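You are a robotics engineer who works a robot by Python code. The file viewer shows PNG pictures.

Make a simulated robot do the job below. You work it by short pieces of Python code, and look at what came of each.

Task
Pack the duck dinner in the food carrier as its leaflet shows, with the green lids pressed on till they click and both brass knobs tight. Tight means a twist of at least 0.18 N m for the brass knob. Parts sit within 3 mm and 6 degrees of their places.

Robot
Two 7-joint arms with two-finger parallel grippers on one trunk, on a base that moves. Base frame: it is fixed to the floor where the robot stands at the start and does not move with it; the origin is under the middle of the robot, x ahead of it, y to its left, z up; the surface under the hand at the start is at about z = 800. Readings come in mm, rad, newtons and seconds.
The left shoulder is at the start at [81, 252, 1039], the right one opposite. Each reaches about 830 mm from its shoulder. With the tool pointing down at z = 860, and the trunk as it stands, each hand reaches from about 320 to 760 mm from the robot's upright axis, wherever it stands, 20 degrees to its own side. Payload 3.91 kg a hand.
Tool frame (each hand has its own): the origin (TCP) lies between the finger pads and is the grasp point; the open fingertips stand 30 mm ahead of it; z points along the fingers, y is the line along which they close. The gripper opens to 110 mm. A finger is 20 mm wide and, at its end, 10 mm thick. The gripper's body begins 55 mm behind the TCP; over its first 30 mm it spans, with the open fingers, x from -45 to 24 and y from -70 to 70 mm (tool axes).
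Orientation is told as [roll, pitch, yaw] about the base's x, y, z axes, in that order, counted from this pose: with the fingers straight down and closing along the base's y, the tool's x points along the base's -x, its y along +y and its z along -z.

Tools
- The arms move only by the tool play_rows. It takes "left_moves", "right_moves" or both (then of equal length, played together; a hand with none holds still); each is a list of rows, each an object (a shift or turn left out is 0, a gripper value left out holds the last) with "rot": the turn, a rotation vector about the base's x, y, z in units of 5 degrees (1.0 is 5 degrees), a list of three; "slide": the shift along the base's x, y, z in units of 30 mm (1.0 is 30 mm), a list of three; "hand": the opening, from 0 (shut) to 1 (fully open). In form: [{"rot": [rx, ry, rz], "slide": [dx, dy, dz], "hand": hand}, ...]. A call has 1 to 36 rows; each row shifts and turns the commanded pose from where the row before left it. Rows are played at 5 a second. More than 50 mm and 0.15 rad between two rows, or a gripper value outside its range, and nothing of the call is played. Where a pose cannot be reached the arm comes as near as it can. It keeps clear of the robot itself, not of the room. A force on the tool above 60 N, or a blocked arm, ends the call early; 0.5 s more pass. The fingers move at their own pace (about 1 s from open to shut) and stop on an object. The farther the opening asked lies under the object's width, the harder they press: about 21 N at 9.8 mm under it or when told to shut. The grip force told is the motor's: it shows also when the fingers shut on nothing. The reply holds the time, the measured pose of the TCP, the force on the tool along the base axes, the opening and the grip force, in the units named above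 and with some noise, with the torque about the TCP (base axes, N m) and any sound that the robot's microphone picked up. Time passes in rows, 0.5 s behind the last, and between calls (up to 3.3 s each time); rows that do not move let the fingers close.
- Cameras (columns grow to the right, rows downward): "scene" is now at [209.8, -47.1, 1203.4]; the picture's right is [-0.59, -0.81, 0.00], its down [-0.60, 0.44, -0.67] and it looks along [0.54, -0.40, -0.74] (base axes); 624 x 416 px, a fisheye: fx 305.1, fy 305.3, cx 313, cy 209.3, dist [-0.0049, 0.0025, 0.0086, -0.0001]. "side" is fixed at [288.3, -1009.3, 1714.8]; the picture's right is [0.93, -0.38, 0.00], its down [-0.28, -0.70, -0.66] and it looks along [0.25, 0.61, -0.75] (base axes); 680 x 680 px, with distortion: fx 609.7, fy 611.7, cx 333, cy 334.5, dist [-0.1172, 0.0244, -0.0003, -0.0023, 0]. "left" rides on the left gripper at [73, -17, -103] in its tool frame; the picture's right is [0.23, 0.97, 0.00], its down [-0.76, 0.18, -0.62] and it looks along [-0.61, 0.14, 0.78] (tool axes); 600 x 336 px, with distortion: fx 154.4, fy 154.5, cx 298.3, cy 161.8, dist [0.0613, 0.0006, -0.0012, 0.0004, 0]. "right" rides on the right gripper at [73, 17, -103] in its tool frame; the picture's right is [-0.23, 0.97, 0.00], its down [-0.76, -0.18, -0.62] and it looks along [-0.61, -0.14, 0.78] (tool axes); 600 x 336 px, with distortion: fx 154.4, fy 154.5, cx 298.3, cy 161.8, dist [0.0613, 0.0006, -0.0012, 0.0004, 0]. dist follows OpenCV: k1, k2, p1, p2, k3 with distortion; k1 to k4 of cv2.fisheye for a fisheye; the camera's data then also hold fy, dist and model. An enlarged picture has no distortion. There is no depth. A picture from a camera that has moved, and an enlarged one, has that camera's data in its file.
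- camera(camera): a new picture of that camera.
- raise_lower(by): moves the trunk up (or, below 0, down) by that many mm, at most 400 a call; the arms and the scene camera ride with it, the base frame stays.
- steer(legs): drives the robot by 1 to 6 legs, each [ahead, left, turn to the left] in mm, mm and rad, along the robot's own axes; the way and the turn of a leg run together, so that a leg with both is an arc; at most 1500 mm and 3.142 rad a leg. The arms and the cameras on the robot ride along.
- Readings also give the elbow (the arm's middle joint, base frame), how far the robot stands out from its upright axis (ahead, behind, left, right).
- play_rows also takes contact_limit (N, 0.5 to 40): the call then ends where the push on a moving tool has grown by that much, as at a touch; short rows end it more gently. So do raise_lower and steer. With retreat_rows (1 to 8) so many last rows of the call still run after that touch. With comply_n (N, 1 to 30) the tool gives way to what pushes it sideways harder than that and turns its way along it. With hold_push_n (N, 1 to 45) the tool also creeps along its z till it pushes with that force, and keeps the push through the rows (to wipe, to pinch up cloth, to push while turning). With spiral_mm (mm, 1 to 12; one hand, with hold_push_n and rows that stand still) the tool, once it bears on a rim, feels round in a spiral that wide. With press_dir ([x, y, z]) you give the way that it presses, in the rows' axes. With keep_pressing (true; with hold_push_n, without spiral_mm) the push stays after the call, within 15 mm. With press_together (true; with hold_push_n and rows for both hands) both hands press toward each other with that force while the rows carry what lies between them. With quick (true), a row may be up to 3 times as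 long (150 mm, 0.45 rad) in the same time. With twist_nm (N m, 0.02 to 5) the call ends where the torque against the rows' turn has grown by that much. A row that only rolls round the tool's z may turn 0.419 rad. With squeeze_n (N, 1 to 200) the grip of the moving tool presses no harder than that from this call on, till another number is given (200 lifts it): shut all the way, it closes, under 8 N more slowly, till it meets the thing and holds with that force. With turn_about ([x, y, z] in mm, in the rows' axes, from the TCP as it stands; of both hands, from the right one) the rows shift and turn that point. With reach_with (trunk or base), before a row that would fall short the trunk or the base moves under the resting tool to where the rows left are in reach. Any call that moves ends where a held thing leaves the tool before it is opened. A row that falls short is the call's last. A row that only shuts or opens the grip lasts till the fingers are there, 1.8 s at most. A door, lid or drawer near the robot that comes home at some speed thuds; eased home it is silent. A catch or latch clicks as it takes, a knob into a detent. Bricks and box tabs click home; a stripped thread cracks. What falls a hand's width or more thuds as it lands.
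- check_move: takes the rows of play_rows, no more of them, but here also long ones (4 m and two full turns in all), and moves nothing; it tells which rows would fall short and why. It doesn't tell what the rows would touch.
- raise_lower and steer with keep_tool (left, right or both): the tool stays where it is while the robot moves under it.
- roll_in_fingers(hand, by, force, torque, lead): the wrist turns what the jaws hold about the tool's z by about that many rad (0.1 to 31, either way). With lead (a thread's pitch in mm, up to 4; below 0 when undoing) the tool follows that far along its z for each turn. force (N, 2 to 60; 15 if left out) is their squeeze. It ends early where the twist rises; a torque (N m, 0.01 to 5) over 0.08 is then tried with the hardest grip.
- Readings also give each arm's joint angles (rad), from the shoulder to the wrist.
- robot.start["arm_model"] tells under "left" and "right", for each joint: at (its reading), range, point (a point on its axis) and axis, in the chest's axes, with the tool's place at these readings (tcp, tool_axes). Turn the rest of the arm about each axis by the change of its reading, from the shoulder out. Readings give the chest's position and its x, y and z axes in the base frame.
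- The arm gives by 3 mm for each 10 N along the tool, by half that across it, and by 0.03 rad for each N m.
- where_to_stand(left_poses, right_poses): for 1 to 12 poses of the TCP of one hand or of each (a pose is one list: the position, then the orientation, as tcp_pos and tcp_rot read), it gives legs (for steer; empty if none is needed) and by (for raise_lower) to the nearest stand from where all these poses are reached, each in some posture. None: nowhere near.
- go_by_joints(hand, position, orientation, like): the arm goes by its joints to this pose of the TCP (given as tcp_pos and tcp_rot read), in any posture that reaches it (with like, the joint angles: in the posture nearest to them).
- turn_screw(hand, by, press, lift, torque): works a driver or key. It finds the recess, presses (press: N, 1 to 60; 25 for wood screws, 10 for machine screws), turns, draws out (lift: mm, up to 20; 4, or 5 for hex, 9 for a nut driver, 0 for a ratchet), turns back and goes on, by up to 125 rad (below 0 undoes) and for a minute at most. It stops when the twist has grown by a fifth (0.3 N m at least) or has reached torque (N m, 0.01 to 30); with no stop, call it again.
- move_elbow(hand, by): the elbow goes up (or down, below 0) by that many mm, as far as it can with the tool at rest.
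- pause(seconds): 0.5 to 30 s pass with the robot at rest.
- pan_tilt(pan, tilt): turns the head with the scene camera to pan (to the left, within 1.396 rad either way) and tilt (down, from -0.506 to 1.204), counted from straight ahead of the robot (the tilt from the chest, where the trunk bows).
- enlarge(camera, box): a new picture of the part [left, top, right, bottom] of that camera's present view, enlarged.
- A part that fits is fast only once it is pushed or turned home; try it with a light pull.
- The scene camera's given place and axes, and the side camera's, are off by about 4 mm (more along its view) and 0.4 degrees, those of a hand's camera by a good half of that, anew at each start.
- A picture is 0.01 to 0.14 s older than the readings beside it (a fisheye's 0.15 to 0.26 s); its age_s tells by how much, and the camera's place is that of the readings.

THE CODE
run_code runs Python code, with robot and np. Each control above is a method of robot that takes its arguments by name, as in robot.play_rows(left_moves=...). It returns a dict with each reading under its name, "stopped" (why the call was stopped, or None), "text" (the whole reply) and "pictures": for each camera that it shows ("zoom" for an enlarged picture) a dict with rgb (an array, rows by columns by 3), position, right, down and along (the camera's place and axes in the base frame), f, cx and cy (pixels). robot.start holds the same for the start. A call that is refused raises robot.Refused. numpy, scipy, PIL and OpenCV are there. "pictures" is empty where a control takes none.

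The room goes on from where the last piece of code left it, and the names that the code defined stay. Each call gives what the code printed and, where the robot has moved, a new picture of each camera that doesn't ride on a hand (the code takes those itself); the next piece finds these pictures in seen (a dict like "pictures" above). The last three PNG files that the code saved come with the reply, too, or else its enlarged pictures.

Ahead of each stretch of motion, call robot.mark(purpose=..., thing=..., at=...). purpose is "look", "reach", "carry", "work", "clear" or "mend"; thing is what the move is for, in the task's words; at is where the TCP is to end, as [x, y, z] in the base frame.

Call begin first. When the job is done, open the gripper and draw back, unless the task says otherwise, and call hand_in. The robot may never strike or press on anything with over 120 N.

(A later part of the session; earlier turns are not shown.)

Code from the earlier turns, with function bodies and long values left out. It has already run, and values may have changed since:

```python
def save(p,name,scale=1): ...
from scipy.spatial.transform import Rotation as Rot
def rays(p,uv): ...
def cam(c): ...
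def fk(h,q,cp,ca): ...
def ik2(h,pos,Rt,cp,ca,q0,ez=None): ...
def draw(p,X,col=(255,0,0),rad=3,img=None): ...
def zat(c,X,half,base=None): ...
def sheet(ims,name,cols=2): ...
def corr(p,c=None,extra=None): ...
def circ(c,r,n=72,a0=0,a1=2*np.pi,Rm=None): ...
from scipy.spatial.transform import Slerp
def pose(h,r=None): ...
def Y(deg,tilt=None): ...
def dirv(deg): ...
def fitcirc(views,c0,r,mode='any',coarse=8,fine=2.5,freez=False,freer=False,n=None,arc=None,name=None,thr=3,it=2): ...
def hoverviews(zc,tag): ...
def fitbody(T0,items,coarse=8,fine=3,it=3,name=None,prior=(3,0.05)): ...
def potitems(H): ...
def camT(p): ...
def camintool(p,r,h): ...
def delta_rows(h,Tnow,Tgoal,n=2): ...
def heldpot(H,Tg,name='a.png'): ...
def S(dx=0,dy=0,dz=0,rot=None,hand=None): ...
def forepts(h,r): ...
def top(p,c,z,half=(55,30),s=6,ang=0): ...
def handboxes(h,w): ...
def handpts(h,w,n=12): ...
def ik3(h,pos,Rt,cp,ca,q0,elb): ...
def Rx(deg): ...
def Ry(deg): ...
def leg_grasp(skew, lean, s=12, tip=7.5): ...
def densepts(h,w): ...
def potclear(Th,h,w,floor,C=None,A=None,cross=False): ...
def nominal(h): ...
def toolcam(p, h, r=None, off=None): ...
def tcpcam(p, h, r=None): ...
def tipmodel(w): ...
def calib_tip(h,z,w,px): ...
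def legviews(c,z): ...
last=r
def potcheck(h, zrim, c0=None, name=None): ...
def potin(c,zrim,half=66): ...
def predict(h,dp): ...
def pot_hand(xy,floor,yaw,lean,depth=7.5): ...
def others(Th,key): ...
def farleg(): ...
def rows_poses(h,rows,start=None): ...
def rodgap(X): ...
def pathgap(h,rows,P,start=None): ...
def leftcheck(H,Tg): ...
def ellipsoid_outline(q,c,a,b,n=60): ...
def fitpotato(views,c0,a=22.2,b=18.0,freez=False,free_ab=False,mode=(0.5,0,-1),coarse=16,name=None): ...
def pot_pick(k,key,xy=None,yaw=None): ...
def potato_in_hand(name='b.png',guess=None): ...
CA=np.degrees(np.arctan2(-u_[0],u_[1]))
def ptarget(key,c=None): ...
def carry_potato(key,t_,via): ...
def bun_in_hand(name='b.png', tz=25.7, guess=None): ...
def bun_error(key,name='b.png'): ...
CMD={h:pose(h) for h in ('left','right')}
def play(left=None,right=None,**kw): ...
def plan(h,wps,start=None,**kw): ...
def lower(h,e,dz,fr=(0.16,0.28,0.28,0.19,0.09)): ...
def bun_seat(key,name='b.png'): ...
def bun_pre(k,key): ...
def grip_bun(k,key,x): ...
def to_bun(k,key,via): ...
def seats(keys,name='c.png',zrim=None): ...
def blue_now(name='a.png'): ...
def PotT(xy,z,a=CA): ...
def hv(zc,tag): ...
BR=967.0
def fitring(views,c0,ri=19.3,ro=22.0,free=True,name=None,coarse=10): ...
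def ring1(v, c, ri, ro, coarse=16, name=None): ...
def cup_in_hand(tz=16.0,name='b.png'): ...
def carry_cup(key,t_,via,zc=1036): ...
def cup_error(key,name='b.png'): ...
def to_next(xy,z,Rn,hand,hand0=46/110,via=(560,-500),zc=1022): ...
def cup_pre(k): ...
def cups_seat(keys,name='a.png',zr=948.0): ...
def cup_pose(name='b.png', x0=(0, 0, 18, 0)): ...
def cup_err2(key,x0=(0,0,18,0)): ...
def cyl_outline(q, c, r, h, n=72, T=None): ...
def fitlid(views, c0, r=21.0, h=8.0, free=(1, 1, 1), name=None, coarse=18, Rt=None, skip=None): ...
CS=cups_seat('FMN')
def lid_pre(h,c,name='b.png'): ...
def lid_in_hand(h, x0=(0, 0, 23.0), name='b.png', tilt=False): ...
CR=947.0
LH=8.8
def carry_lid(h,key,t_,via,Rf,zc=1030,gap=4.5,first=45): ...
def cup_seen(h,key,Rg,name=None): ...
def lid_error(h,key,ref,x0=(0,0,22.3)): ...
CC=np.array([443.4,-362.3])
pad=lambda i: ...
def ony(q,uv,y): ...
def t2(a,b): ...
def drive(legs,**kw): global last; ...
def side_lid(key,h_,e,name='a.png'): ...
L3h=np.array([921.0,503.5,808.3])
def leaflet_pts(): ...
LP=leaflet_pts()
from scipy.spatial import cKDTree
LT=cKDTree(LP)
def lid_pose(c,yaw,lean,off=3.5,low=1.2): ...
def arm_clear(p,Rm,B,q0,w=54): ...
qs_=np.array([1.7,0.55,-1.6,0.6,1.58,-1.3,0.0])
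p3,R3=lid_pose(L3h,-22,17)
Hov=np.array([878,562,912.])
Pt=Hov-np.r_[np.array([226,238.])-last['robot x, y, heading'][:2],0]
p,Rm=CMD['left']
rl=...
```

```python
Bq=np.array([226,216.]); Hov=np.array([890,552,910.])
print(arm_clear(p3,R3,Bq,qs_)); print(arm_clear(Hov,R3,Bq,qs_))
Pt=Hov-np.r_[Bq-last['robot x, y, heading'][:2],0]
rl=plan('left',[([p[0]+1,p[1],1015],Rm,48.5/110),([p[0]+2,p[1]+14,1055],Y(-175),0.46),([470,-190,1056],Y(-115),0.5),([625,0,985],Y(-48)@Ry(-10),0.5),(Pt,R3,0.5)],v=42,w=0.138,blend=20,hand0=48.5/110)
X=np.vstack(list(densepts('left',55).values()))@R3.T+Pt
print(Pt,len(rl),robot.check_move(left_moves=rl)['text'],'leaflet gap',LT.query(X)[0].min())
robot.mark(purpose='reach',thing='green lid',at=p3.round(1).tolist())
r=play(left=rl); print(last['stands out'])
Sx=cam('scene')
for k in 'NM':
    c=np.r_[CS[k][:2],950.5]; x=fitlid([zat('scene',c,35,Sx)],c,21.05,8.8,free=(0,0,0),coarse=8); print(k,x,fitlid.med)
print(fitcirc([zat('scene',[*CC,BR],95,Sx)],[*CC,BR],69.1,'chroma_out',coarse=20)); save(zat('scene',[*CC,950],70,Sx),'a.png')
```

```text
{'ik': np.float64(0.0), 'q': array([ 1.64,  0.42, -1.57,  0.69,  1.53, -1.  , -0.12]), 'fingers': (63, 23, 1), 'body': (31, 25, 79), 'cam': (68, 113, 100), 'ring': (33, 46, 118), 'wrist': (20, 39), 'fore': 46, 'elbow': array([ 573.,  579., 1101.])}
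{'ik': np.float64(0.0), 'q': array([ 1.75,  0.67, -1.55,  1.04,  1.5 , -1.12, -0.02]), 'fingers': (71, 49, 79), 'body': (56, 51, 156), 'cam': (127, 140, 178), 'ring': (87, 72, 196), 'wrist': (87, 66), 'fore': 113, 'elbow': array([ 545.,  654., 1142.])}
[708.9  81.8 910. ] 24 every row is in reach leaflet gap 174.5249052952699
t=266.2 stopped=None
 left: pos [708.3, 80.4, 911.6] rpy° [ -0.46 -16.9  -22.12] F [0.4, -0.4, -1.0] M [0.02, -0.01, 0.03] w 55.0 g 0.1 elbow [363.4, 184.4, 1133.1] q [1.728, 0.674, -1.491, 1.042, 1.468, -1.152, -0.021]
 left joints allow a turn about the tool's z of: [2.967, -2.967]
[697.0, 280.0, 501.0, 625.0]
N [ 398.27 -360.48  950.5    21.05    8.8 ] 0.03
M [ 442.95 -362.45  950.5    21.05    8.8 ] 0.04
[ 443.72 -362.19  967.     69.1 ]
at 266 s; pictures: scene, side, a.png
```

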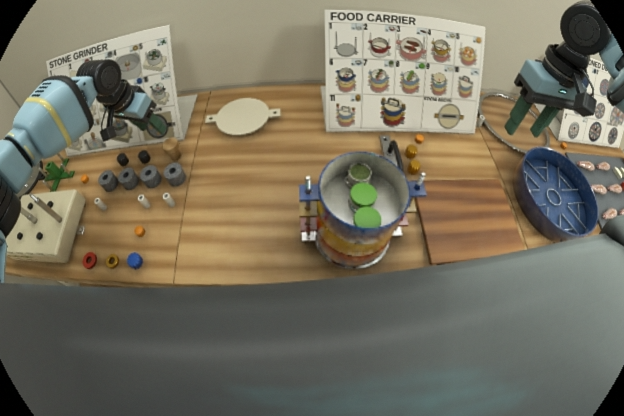

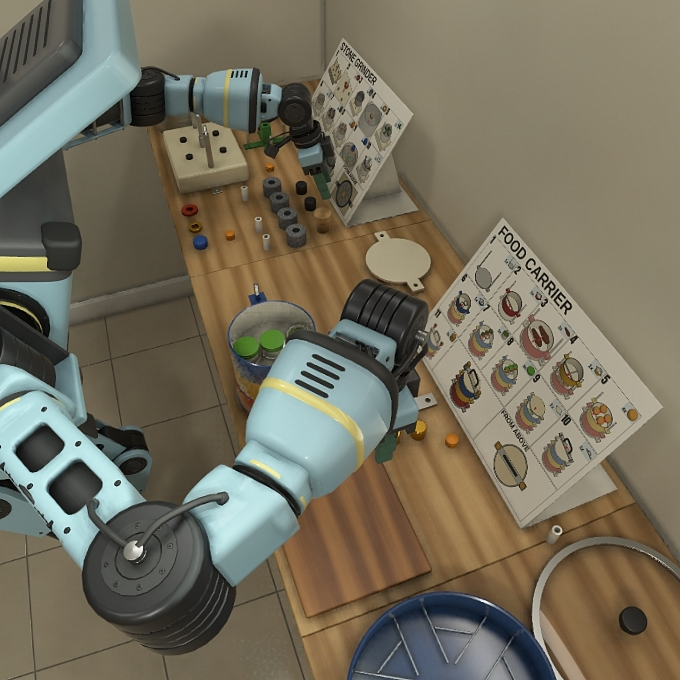

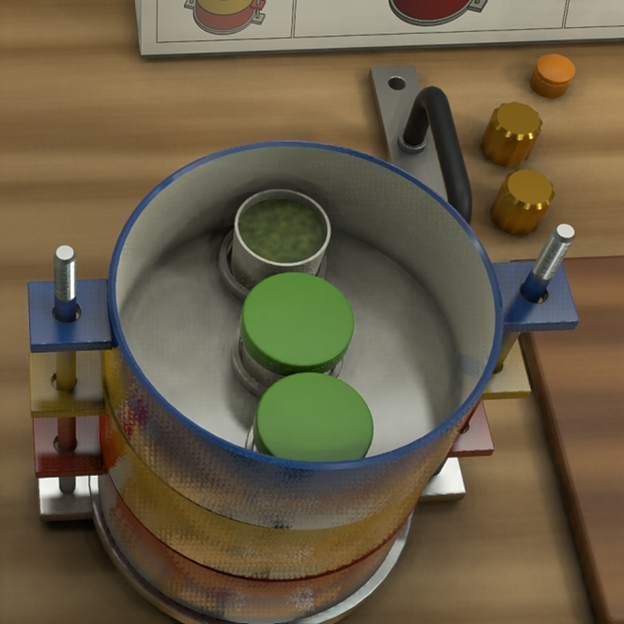

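```python
r=drive([[1,440,0],[181,29,0]])
x=lid_pre('left',L3h)
Lg=cam('left'); save(Lg,'a.png',2); ql=tcpcam(dict(Lg,cam='left'),'left')
im=Lg['rgb'].copy(); a_,b_=np.array([765,447,800.]),np.array([911,440,1064.])
```

```text
None [222.8, 210.5, 0.0] [696.0, 280.0, 501.0, 625.0] [889.  541.8 912.4] [ 666.7 -185.7 1075. ] []
hand sees lid [922.02 502.85 808.61  21.     8.8 ] 0.03 88
at 272 s; pictures: scene, side, b.png, a.png
```

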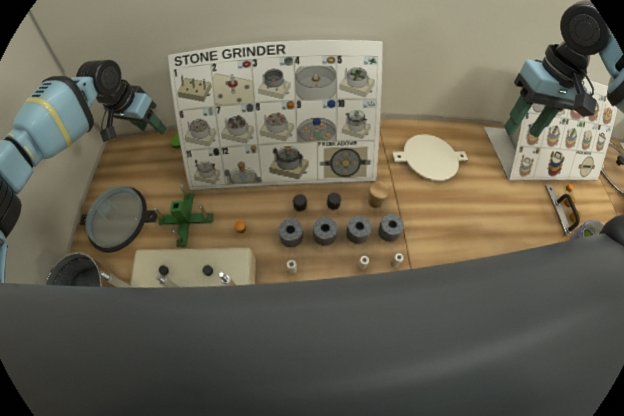

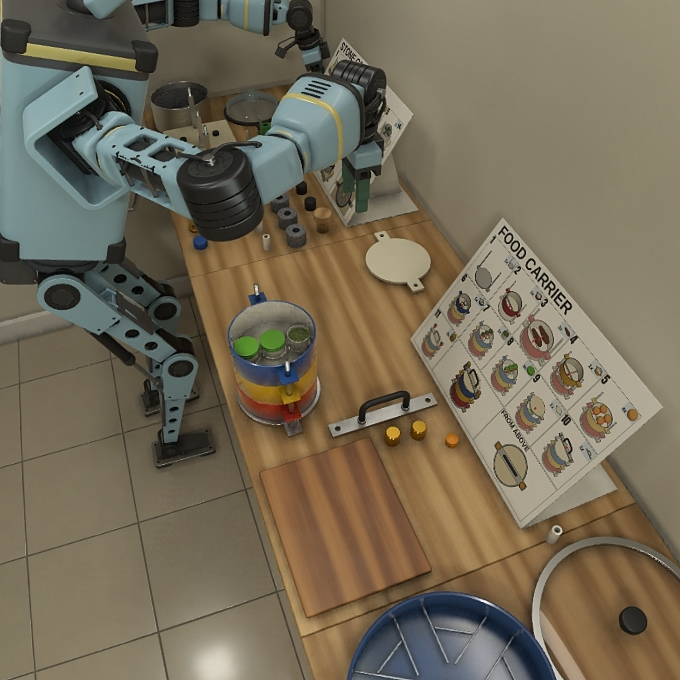

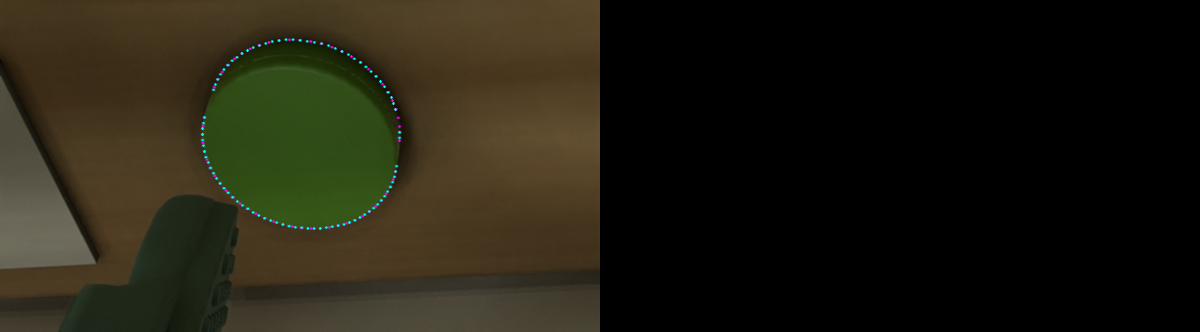

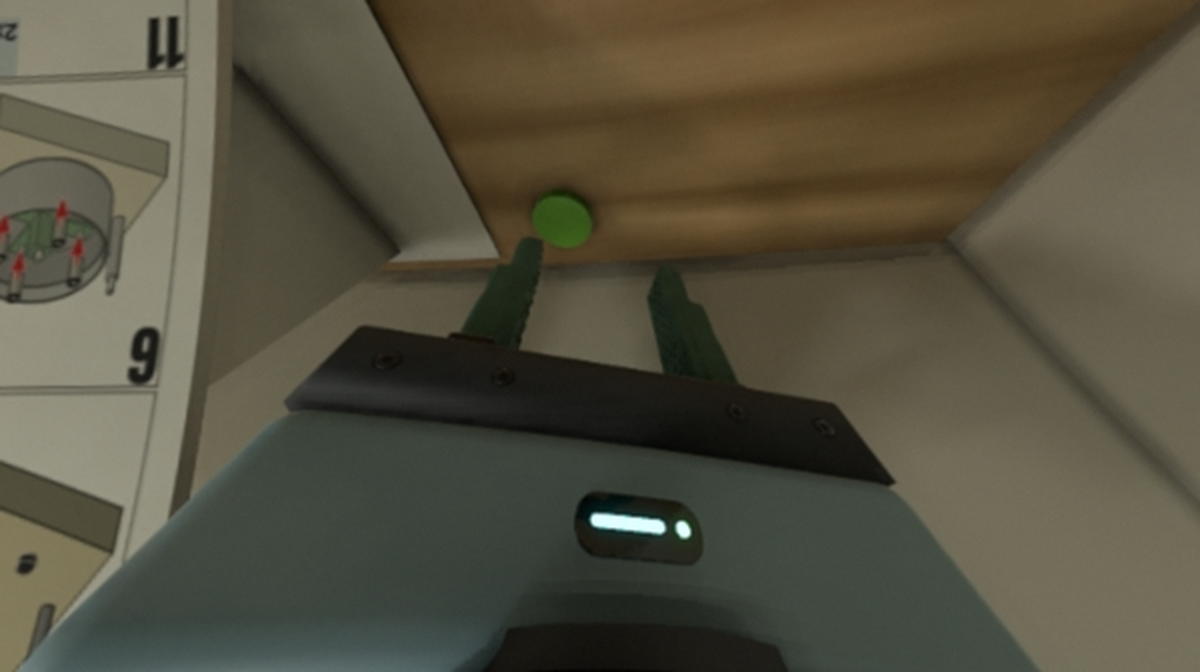

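```python
p3,R3=lid_pose(x[:3],-22,17)
rl=plan('left',[(p3-38*R3[:,2]+[0,4,0],R3),(p3+[0,0,6],R3)],v=24,blend=12)
Bn=last['robot x, y, heading'][:2]; q_=np.array(last['left_joint angles'])
for T in rows_poses('left',rl,CMD['left'])[3::4]:
    o=arm_clear(T[:3,3],T[:3,:3],Bn,q_); print(T[:3,3].round(),o['body'],o['ring'],o['wrist'],o['fore'],o['fingers'])
print(robot.check_move(left_moves=rl+[S(dz=-7)])['text'])
r=play(left=rl,contact_limit=8)
def lid_tilted(h,x0,up,name='b.png'):
    Rg=cam(h); p,Rm=pose(h); z=zat(h,p+Rm@np.array(x0),55,Rg); q=toolcam(z,h)
    ez=np.array(up,float); ez/=np.linalg.norm(ez); ey=np.array([0,-1.,0]); ey-=ez*(ez@ey); ey/=np.linalg.norm(ey); Rt=np.c_[np.cross(ey,ez),ey,ez]
    def skip(q,E):
        d_=rays(q,E); o=q['position']; c=np.array(x0)-3*ez; P=o+d_*(((c-o)@ez)/(d_@ez))[:,None]
        return (np.abs(P[:,1]-x0[1])<17.5) if last[h+'_width']<46 else np.ones(len(E),bool)
    x=fitlid([q],np.array(x0,float),21.0,8.8,free=(1,0,0),name=name,coarse=24,Rt=Rt,skip=skip); print('lid top in tool',x[:3],fitlid.med,fitlid.n); return x[:3]
p,Rm=pose('left'); t_=lid_tilted('left',(x[:3]-p)@Rm,Rm[2]); want=(x[:3]-p3)@R3
print('want',want,'shift',Rm@(t_-want),'CMD-meas',CMD['left'][0]-p)
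```

```text
[892. 538. 906.] (43, 50, 152) (73, 71, 192) (74, 63) 100 (58, 47, 75)
[897. 529. 893.] (36, 44, 139) (63, 65, 179) (60, 58) 86 (53, 42, 62)
[903. 519. 878.] (28, 38, 124) (51, 59, 163) (45, 52) 71 (50, 36, 46)
[909. 511. 861.] (27, 32, 108) (39, 53, 147) (32, 46) 58 (51, 30, 30)
[915. 507. 846.] (29, 27, 92) (34, 48, 131) (24, 41) 50 (57, 24, 15)
[917. 505. 839.] (30, 24, 85) (32, 45, 124) (20, 38) 46 (61, 22, 8)
every row is in reach
t=276.1 stopped=None
 left: pos [915.4, 506.0, 839.2] rpy° [ -0.23 -16.73 -22.  ] F [0.5, 1.0, -0.4] M [0.01, -0.03, 0.02] w 55.0 g 0.0 elbow [571.8, 576.7, 1096.1] q [1.623, 0.438, -1.464, 0.702, 1.454, -1.045, -0.133]
 left joints allow a turn about the tool's z of: [2.793, -3.142]
lid top in tool [ 3.39 -0.36 31.36] 0.04 86
want [ 1.98 -0.   24.5 ] shift [ 0.43 -0.59 -6.97] CMD-meas [ 1.21 -0.82 -0.4 ]
at 276 s; pictures: scene, side, b.png
```

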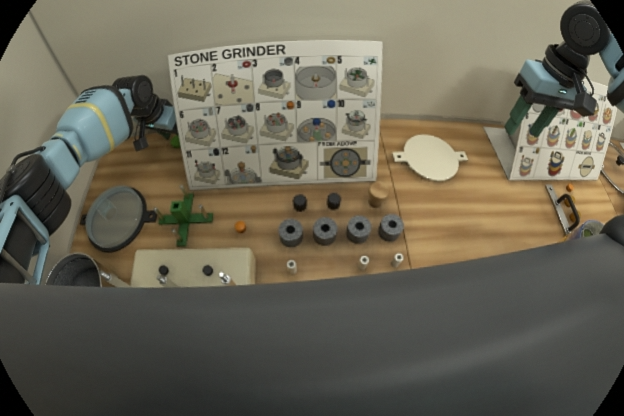

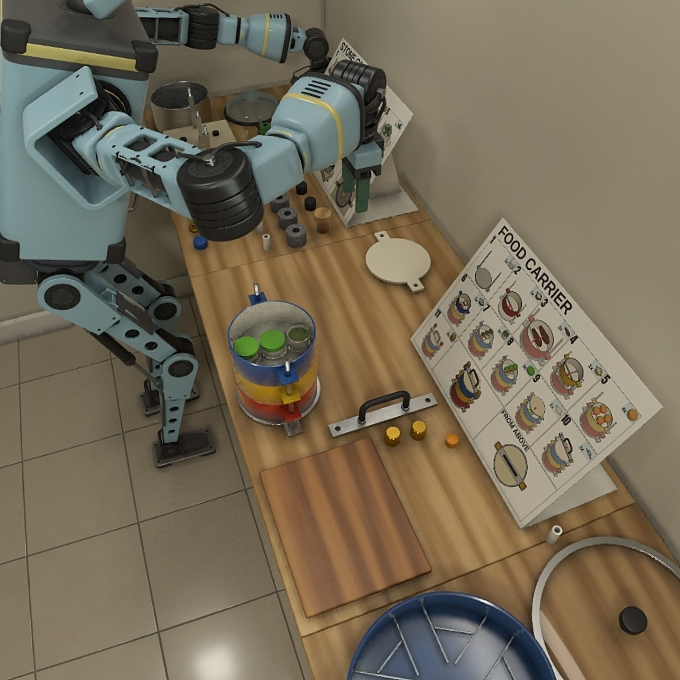

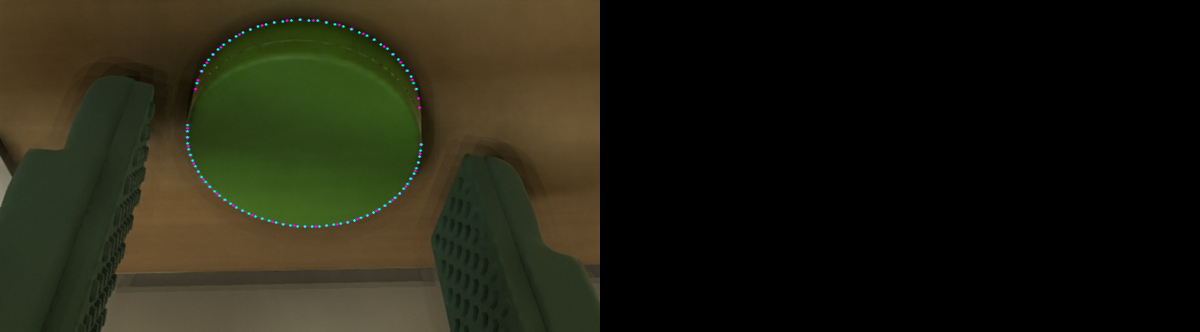

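```python
r=play(left=[S(dz=-3),S(dz=-2.6),S(dz=-1.6)],contact_limit=3.5)
p,Rm=pose('left'); t_=lid_tilted('left',(2,0,24.5),Rm[2]); print('shift',Rm@(t_-want))
if t_[2]<25.6:
    r=play(left=[S(hand=0.0),S()],squeeze_n=200)
    p,Rm=pose('left'); UP3=Rm[2].copy(); t_=lid_tilted('left',t_,UP3)
```

```text
t=277.2 stopped=None
 left: pos [916.6, 504.1, 830.7] rpy° [ -0.23 -16.9  -21.83] F [0.7, 0.2, 2.1] M [0.08, -0.01, 0.01] w 55.0 g 0.4 elbow [570.9, 571.3, 1091.6] q [1.613, 0.422, -1.459, 0.67, 1.452, -1.033, -0.147]
 left joints allow a turn about the tool's z of: [2.793, -3.142]
lid top in tool [ 2.29  0.14 24.48] 0.04 84
shift [-0.23  0.24 -0.06]
t=278.2 stopped=None
 left: pos [916.1, 503.9, 830.6] rpy° [ -0.06 -16.96 -22.23] F [0.2, 0.8, 3.3] M [0.0, -0.03, 0.01] w 41.3 g 20.5 elbow [569.8, 573.9, 1093.5] q [1.613, 0.428, -1.463, 0.682, 1.445, -1.031, -0.138]
 left_mean force: [0.06, 0.76, 2.31]
 right_mean force: [-0.22, -0.08, 0.0]
 left joints allow a turn about the tool's z of: [2.793, -3.142]
lid top in tool [ 1.52  0.05 24.58] 0.03 55
at 278 s; pictures: scene, side, b.png
```

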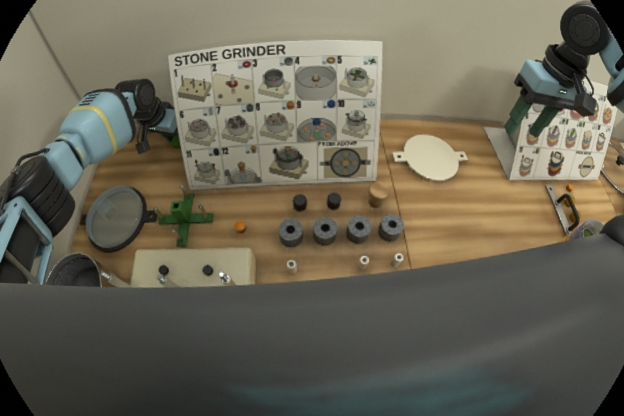

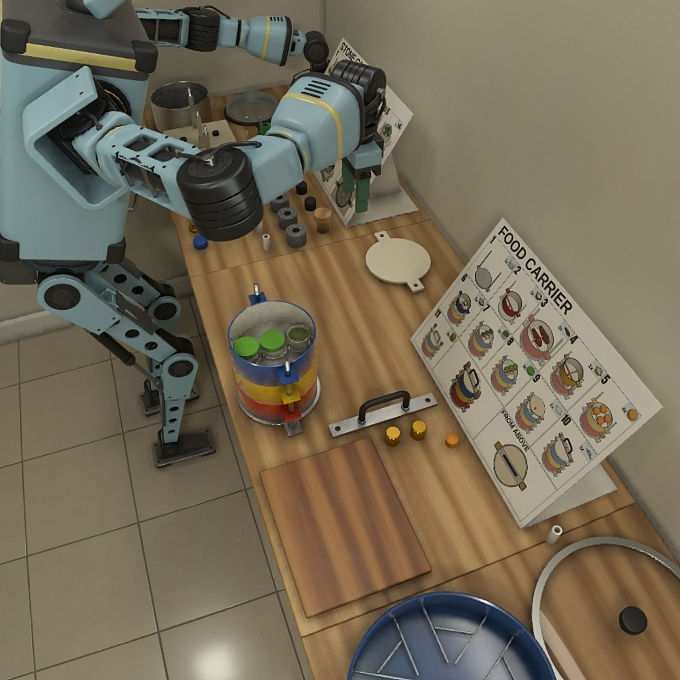

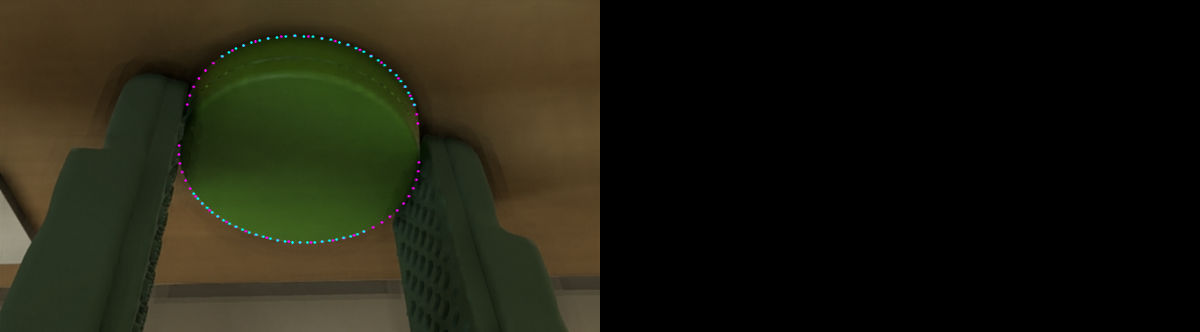

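```python
robot.mark(purpose='carry',thing='green lid',at=[484,-365,972])
p,Rm=CMD['left']
rl=plan('left',[(p+[-1,1,14],Rm),(p-40*Rm[:,2]+[0,5,0],Rm),([886,548,914],Rm)],v=28,blend=10); print(robot.check_move(left_moves=rl)['text'])
r=play(left=rl); t_=lid_tilted('left',t_,UP3)
if not r['stopped'] and last['left_width']>39:
    r=drive([[-178,-25,0],[0,-425,0]])
    Sx=cam('scene'); pcS=fitcirc([zat('scene',[*CC,BR],95,Sx)],[*CC,BR],69.1,'chroma_out',coarse=20); print(pcS,fitcirc.med)
```

```text
every row is in reach
t=280.0 stopped=None
 left: pos [885.9, 546.0, 913.5] rpy° [ -0.06 -16.96 -22.  ] F [0.2, 0.1, -0.4] M [0.0, -0.04, 0.01] w 41.3 g 20.4 elbow [538.9, 652.7, 1135.7] q [1.724, 0.693, -1.48, 1.072, 1.45, -1.157, -0.005]
 left joints allow a turn about the tool's z of: [2.967, -2.967]
lid top in tool [ 1.39  0.11 24.88] 0.05 58
None [38.8, -248.7, -0.008] [693.0, 280.0, 506.0, 626.0] [705.2  80.8 913.7] [ 483.1 -649.7 1075. ] []
[ 443.54 -363.28  967.     69.1 ] 0.07223554000999144
at 285 s; pictures: scene, side, b.png
```

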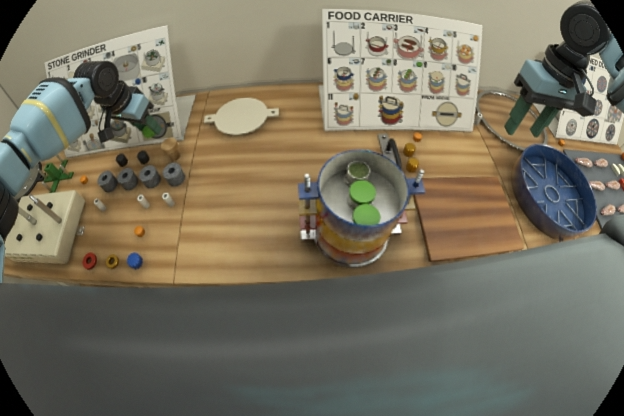

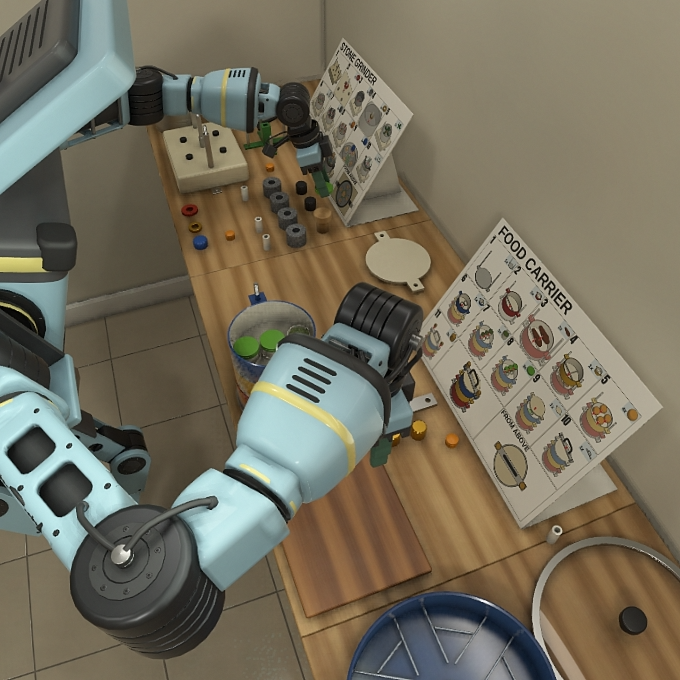

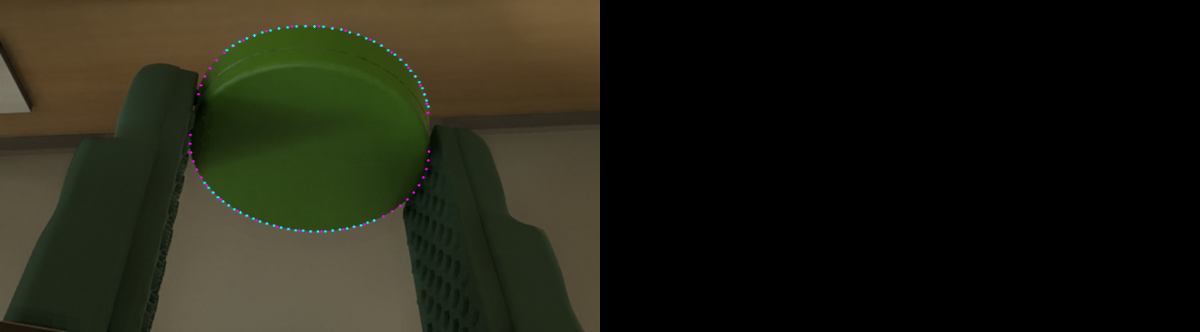

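```python
def lid_tilt_scan(h,t0,up,angs=(-4,-2,-1,0,1,2,4)):
    Rg=cam(h); p,Rm=pose(h); z=zat(h,p+Rm@np.array(t0),55,Rg); q=toolcam(z,h); out=[]
    for a in angs:
        ez=Ry(a)@up; ey=np.array([0,-1.,0]); ey-=ez*(ez@ey); ey/=np.linalg.norm(ey); Rt=np.c_[np.cross(ey,ez),ey,ez]
        def skip(q,E):
            d_=rays(q,E); o=q['position']; c=np.array(t0)-3*ez; P=o+d_*(((c-o)@ez)/(d_@ez))[:,None]; return np.abs(P[:,1]-t0[1])<17.5
        x=fitlid([q],np.array(t0,float),21.0,8.8,free=(1,0,0),coarse=10,Rt=Rt,skip=skip); out.append((a,x[:3].round(2).tolist(),fitlid.med))
    for o in out: print(o)
lid_tilt_scan('left',t_,UP3)
t_=lid_tilted('left',t_,UP3)
RF=Y(CA)@Ry(-17.0); print('lid up in world',RF@UP3)
pf=np.r_[CS['F'][:2]+[-2,-1.0],CR+7+LH]-RF@t_
sl=Slerp([0,1],Rot.from_matrix([CMD['left'][1],RF]))
rl=plan('left',[([650,0,975],sl(0.2).as_matrix()),([540,-240,1048],sl(0.8).as_matrix()),([pf[0]+2,pf[1]+16,1048],RF),([pf[0]-1,pf[1],1028],RF),(pf,RF)],v=40,w=0.13,blend=22)
P=np.vstack(list(densepts('left',42).values())+[circ([0,0,0],21,24)@Ry(-17).T+t_+[0,0,4]])
print(pf,len(rl),robot.check_move(left_moves=rl)['text'],pathgap('left',rl,P,CMD['left']))
X=np.vstack([P@T[:3,:3].T+T[:3,3] for T in rows_poses('left',rl,CMD['left'])]); d=np.linalg.norm(X[:,:2]-CC,axis=1); print('widest inside the pot',d[(X[:,2]<BR+1)&(d<90)].max())
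```

```text
(-4, [-0.49, 0.66, 29.21], 0.17)
(-2, [0.57, 0.45, 26.79], 0.13)
(-1, [0.99, 0.3, 25.74], 0.09)
(0, [1.42, 0.14, 24.69], 0.05)
(1, [1.87, -0.03, 23.6], 0.05)
(2, [2.36, -0.26, 22.42], 0.09)
(4, [1.33, 0.28, 22.94], 0.17)
lid top in tool [ 1.42  0.15 24.7 ] 0.05 58
lid up in world [-0. -0.  1.]
[ 480.45 -365.88  986.83] 17 every row is in reach [357. 329. 298. 266. 232. 199. 168. 140. 119. 105.  88.  66.  53.  52.  53.  50.  42.]
widest inside the pot 64.71392335655008
at 285 s; pictures: scene, side, b.png
```

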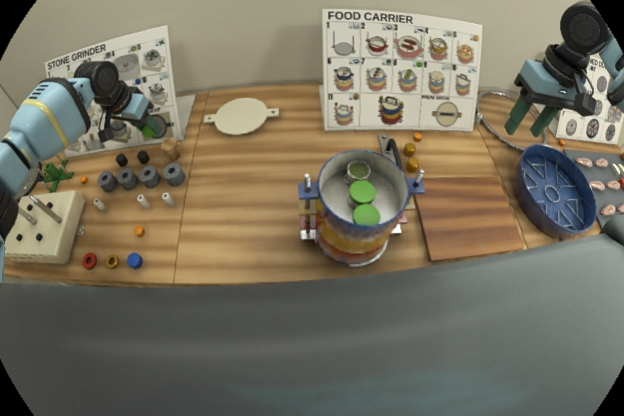

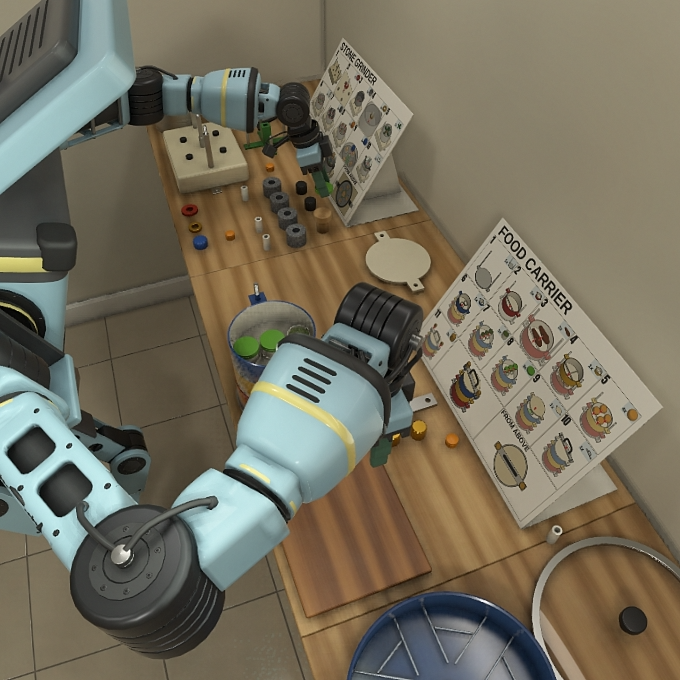

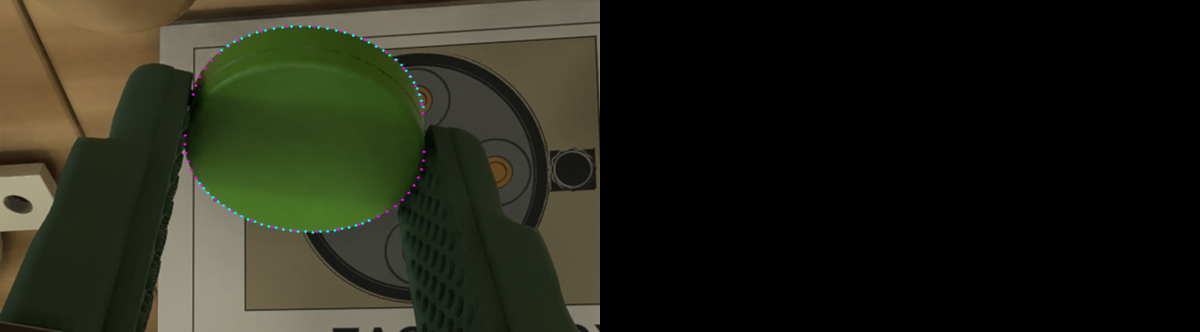

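```python
r=play(left=rl)
def lid_error3(key='F'):
    t=lid_tilted('left',t_,Ry(0.4)@UP3); p,Rm=pose('left'); up=Rm@Ry(0.4)@UP3; c=p+Rm@t-LH*up; pc=potcheck('left',BR)
    e=CS[key][:2]-CC+pc[:2]-c[:2]; h1=c[2]-(pc[2]-(BR-CR)); print('shift',e,'gap',round(h1,1),'up',up.round(3),'CMD-meas',CMD['left'][0]-p); return e,h1
e,h_=lid_error3()
Sx=cam('scene'); Dx=cam('side')
sheet([zat('scene',[*CS['F'][:2],CR+5],36,Sx)['rgb'],zat('side',[*CS['F'][:2],CR+5],40,Dx)['rgb'],zat('left',[*CS['F'][:2],CR],70,cam('left'))['rgb']],'a.png')
```

```text
t=289.1 stopped=None
 left: pos [480.1, -367.3, 986.0] rpy° [ -0.11 -17.07  -2.23] F [-0.5, -0.4, 0.4] M [-0.01, 0.03, 0.03] w 41.3 g 21.3 elbow [420.0, -57.7, 1172.0] q [1.887, -0.077, -1.583, 1.567, 1.222, -1.574, 1.614]
 left joints allow a turn about the tool's z of: [4.538, -1.571]
lid top in tool [ 1.74 -0.03 23.97] 0.05 57
pot seen by left [ 444.84 -362.14  965.95   69.1 ] res 0.09 offset [1.44 0.16]
shift [4.33 2.82] gap 7.8 up [0.01 0.   1.  ] CMD-meas [0.25 0.99 0.58]
at 289 s; pictures: scene, side, b.png, a.png
```

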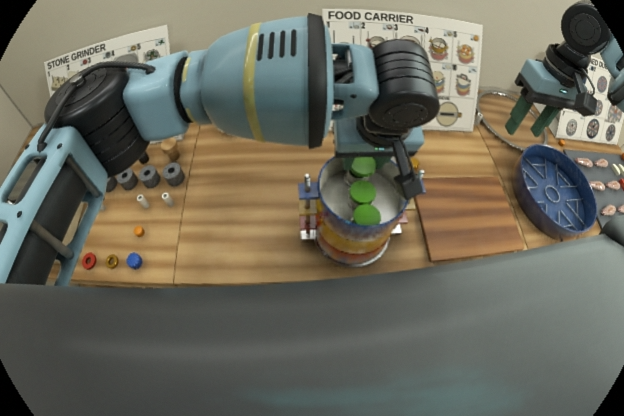

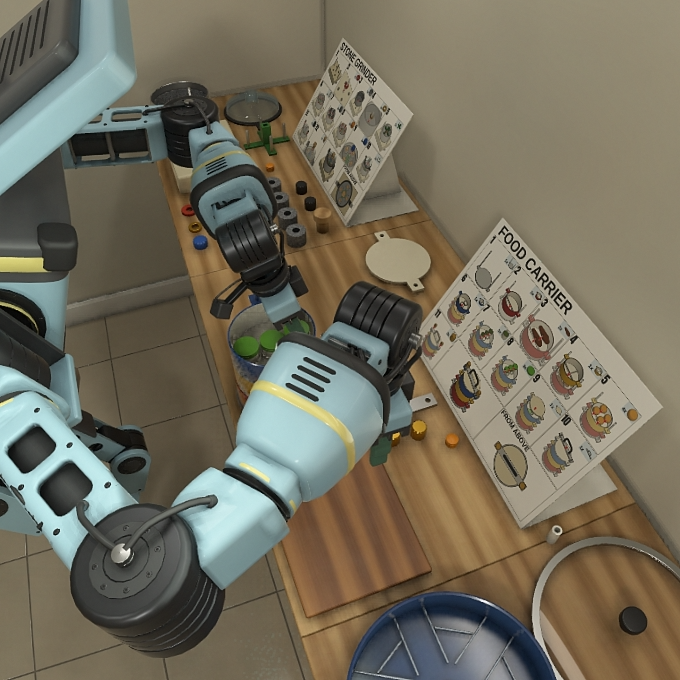

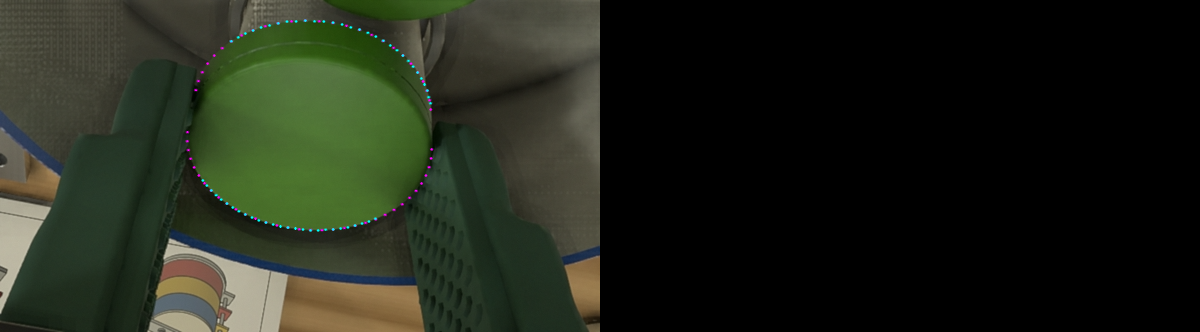

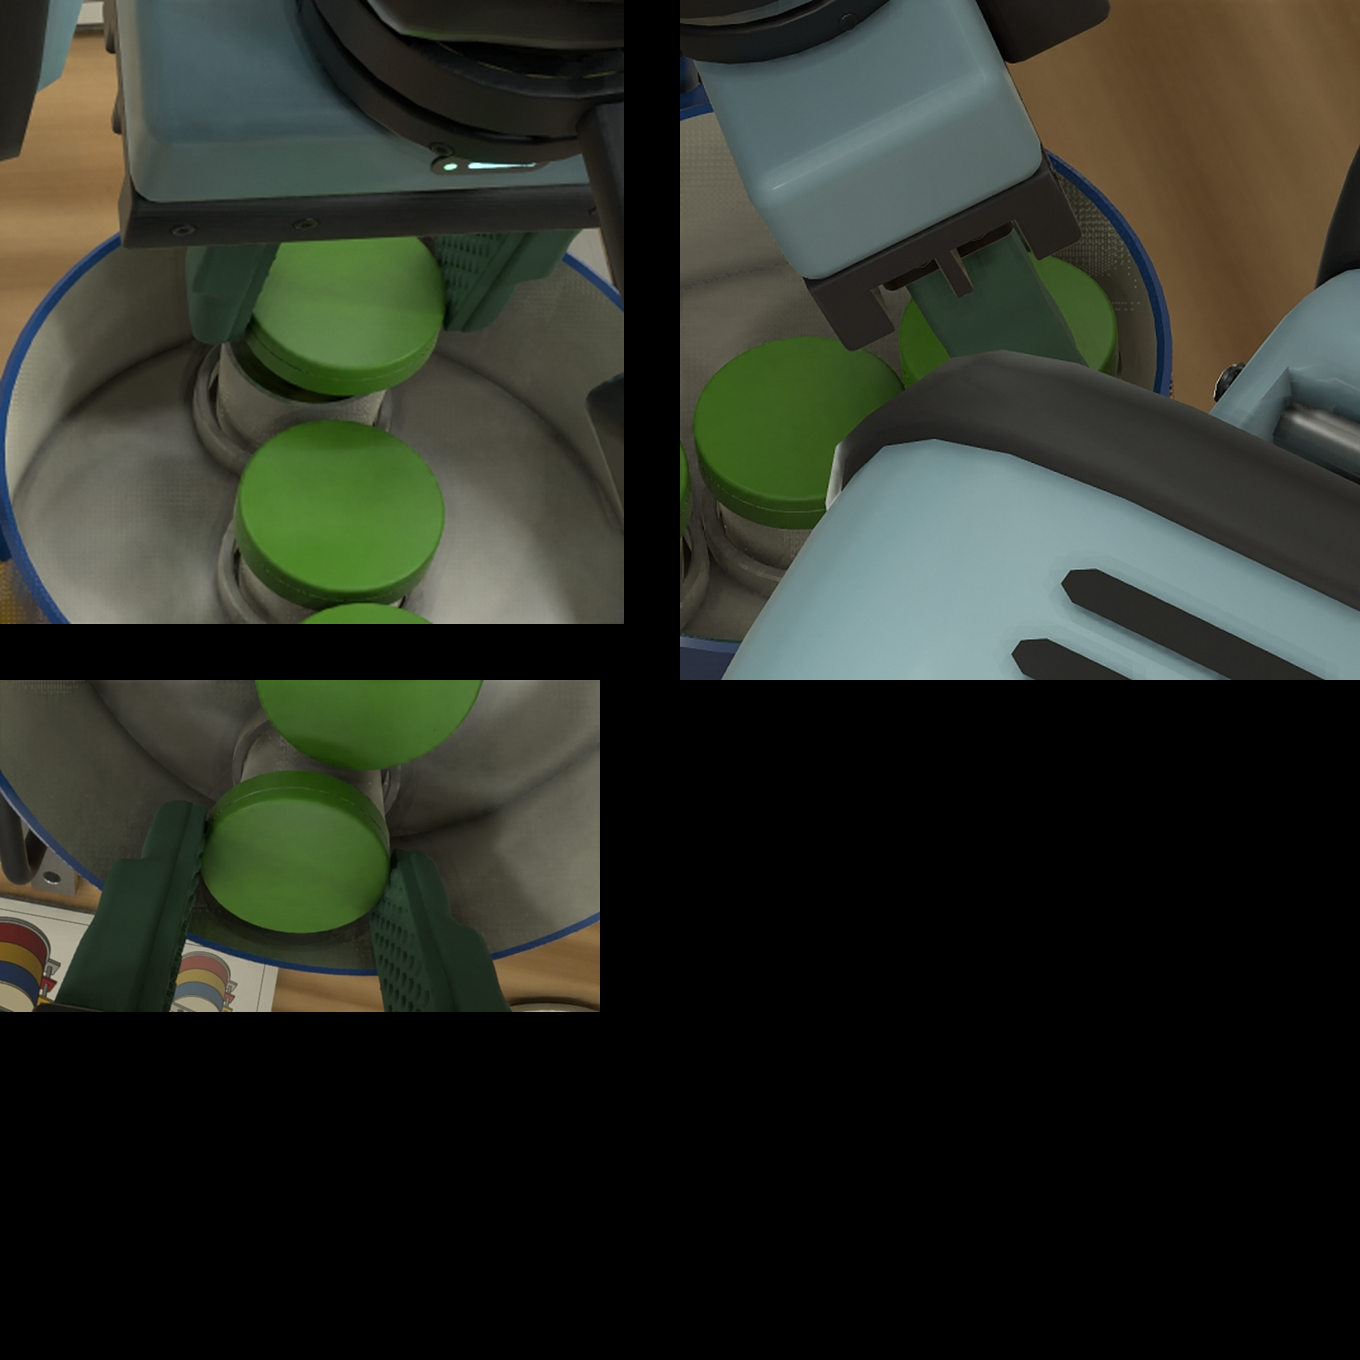

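```python
r=play(left=[S(2.8,1.7,-1.2),S(1.3,0.7,-2.2),S(dz=-1.4)],contact_limit=4)
e,h_=lid_error3()
def fixed_lid(key,h_,e,name='a.png'):
    Sx=cam('scene'); Dx=cam('side'); c=np.r_[CS[key][:2]-e,CR+h_+LH]
    pcS=fitcirc([zat('scene',[*CC,BR],95,Sx)],[*CC,BR],69.1,'chroma_out',coarse=12); off=pcS[:2]-CC; print('head offset',off,fitcirc.med)
    ims=[]
    for nm,B_,o in (('scene',Sx,off),('side',Dx,np.zeros(2))):
        v=zat(nm,c,36,B_); x=fitlid([v],c+np.r_[o,0],21.0,8.8,free=(0,0,0),coarse=5); n=np.cross(x[:3]-corr(v)['position'],[0,0,1]); n/=np.linalg.norm(n)
        print(nm,'shift',CS[key][:2]+o-x[:2],'along',n[:2],round((CS[key][:2]+o-x[:2])@n[:2],2),'hand says',round(e@n[:2],2),fitlid.med,fitlid.n)
        ims.append(draw(corr(v),cyl_outline(corr(v),x[:3],21,8.8)[::3],(255,0,255),0.7))
    sheet(ims,name)
fixed_lid('F',h_,e)
```

```text
t=290.0 stopped=None
 left: pos [483.7, -362.6, 980.8] rpy° [ -0.11 -17.07  -2.23] F [0.5, 0.2, -0.4] M [0.03, 0.01, 0.02] w 41.3 g 20.9 elbow [418.0, -52.1, 1170.6] q [1.878, -0.065, -1.588, 1.564, 1.213, -1.562, 1.6]
 left joints allow a turn about the tool's z of: [4.538, -1.745]
lid top in tool [ 1.7   0.   24.12] 0.04 56
pot seen by left [ 443.39 -361.87  966.39   69.1 ] res 0.03 offset [-0.01  0.43]
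shift [-0.8  -1.64] gap 2.1 up [0.01 0.   1.  ] CMD-meas [ 0.75 -1.31  0.98]
head offset [0.15 0.08] 0.0811503833463405
scene shift [-1.07 -1.29] along [-0.35 -0.94] 1.58 hand says 1.82 0.04 47
side shift [-0.92 -1.08] along [ 0.95 -0.3 ] -0.55 hand says -0.27 0.16 31
at 290 s; pictures: scene, side, b.png, a.png
```

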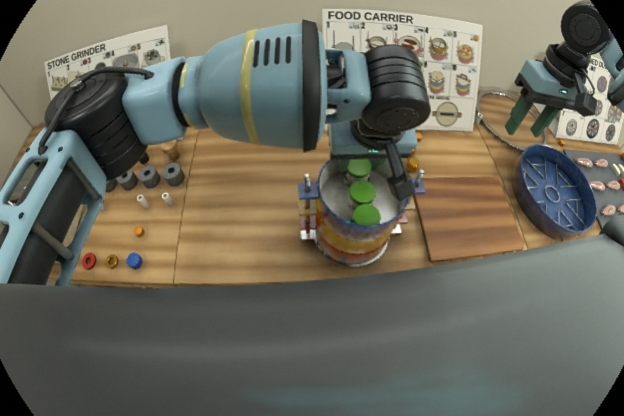

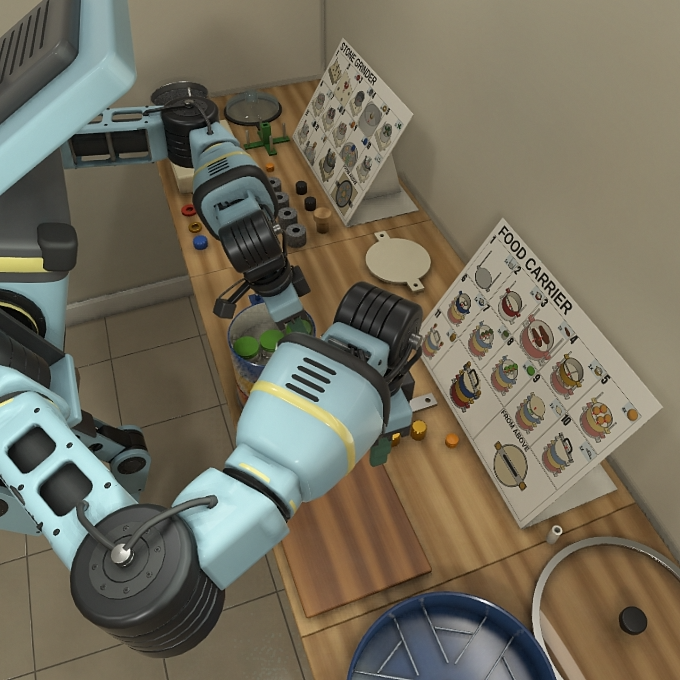

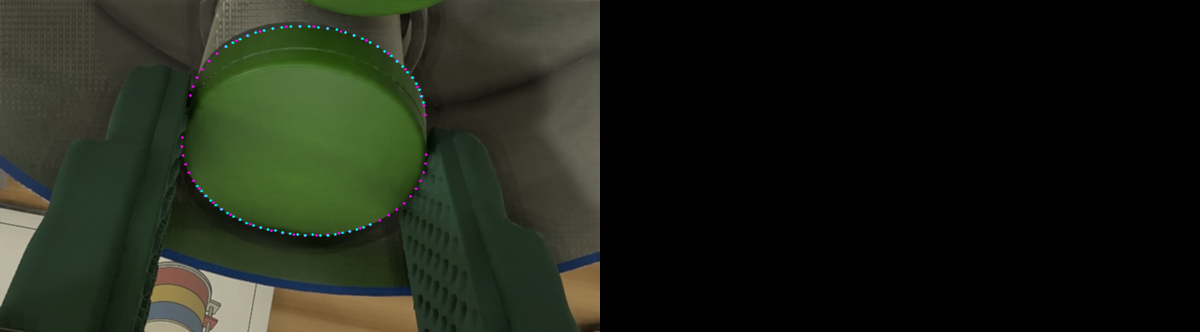

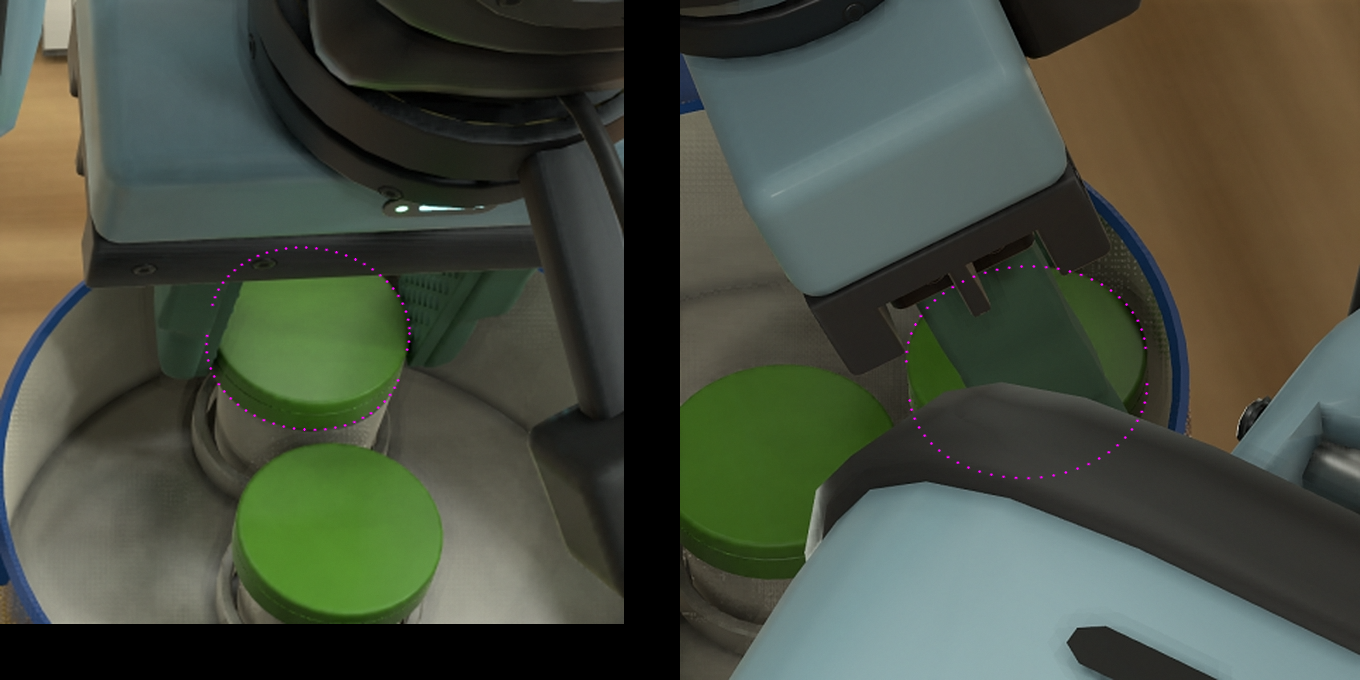

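```python
r=play(left=[S(-0.9,-1.0,-0.3)])
e,h_=lid_error3(); fixed_lid('F',h_,e)
```

```text
t=290.6 stopped=None
 left: pos [484.7, -364.0, 981.5] rpy° [ -0.11 -17.07  -2.23] F [0.2, -1.3, -0.3] M [-0.01, 0.03, -0.02] w 41.3 g 21.2 elbow [418.2, -52.3, 1170.3] q [1.878, -0.068, -1.588, 1.559, 1.213, -1.564, 1.6]
 left joints allow a turn about the tool's z of: [4.538, -1.745]
lid top in tool [ 1.7   0.04 24.13] 0.04 57
pot seen by left [ 444.44 -361.67  967.11   69.1 ] res 0.04 offset [1.04 0.63]
shift [-0.75 -0.07] gap 2.0 up [0.01 0.   1.  ] CMD-meas [-1.15 -0.91 -0.02]
head offset [ 0.14 -0.03] 0.07318964238676529
scene shift [-0.82 -0.57] along [-0.35 -0.94] 0.82 hand says 0.33 0.04 45
side shift [-1.05  0.41] along [ 0.95 -0.3 ] -1.12 hand says -0.69 0.07 26
at 291 s; pictures: scene, side, b.png, a.png
```

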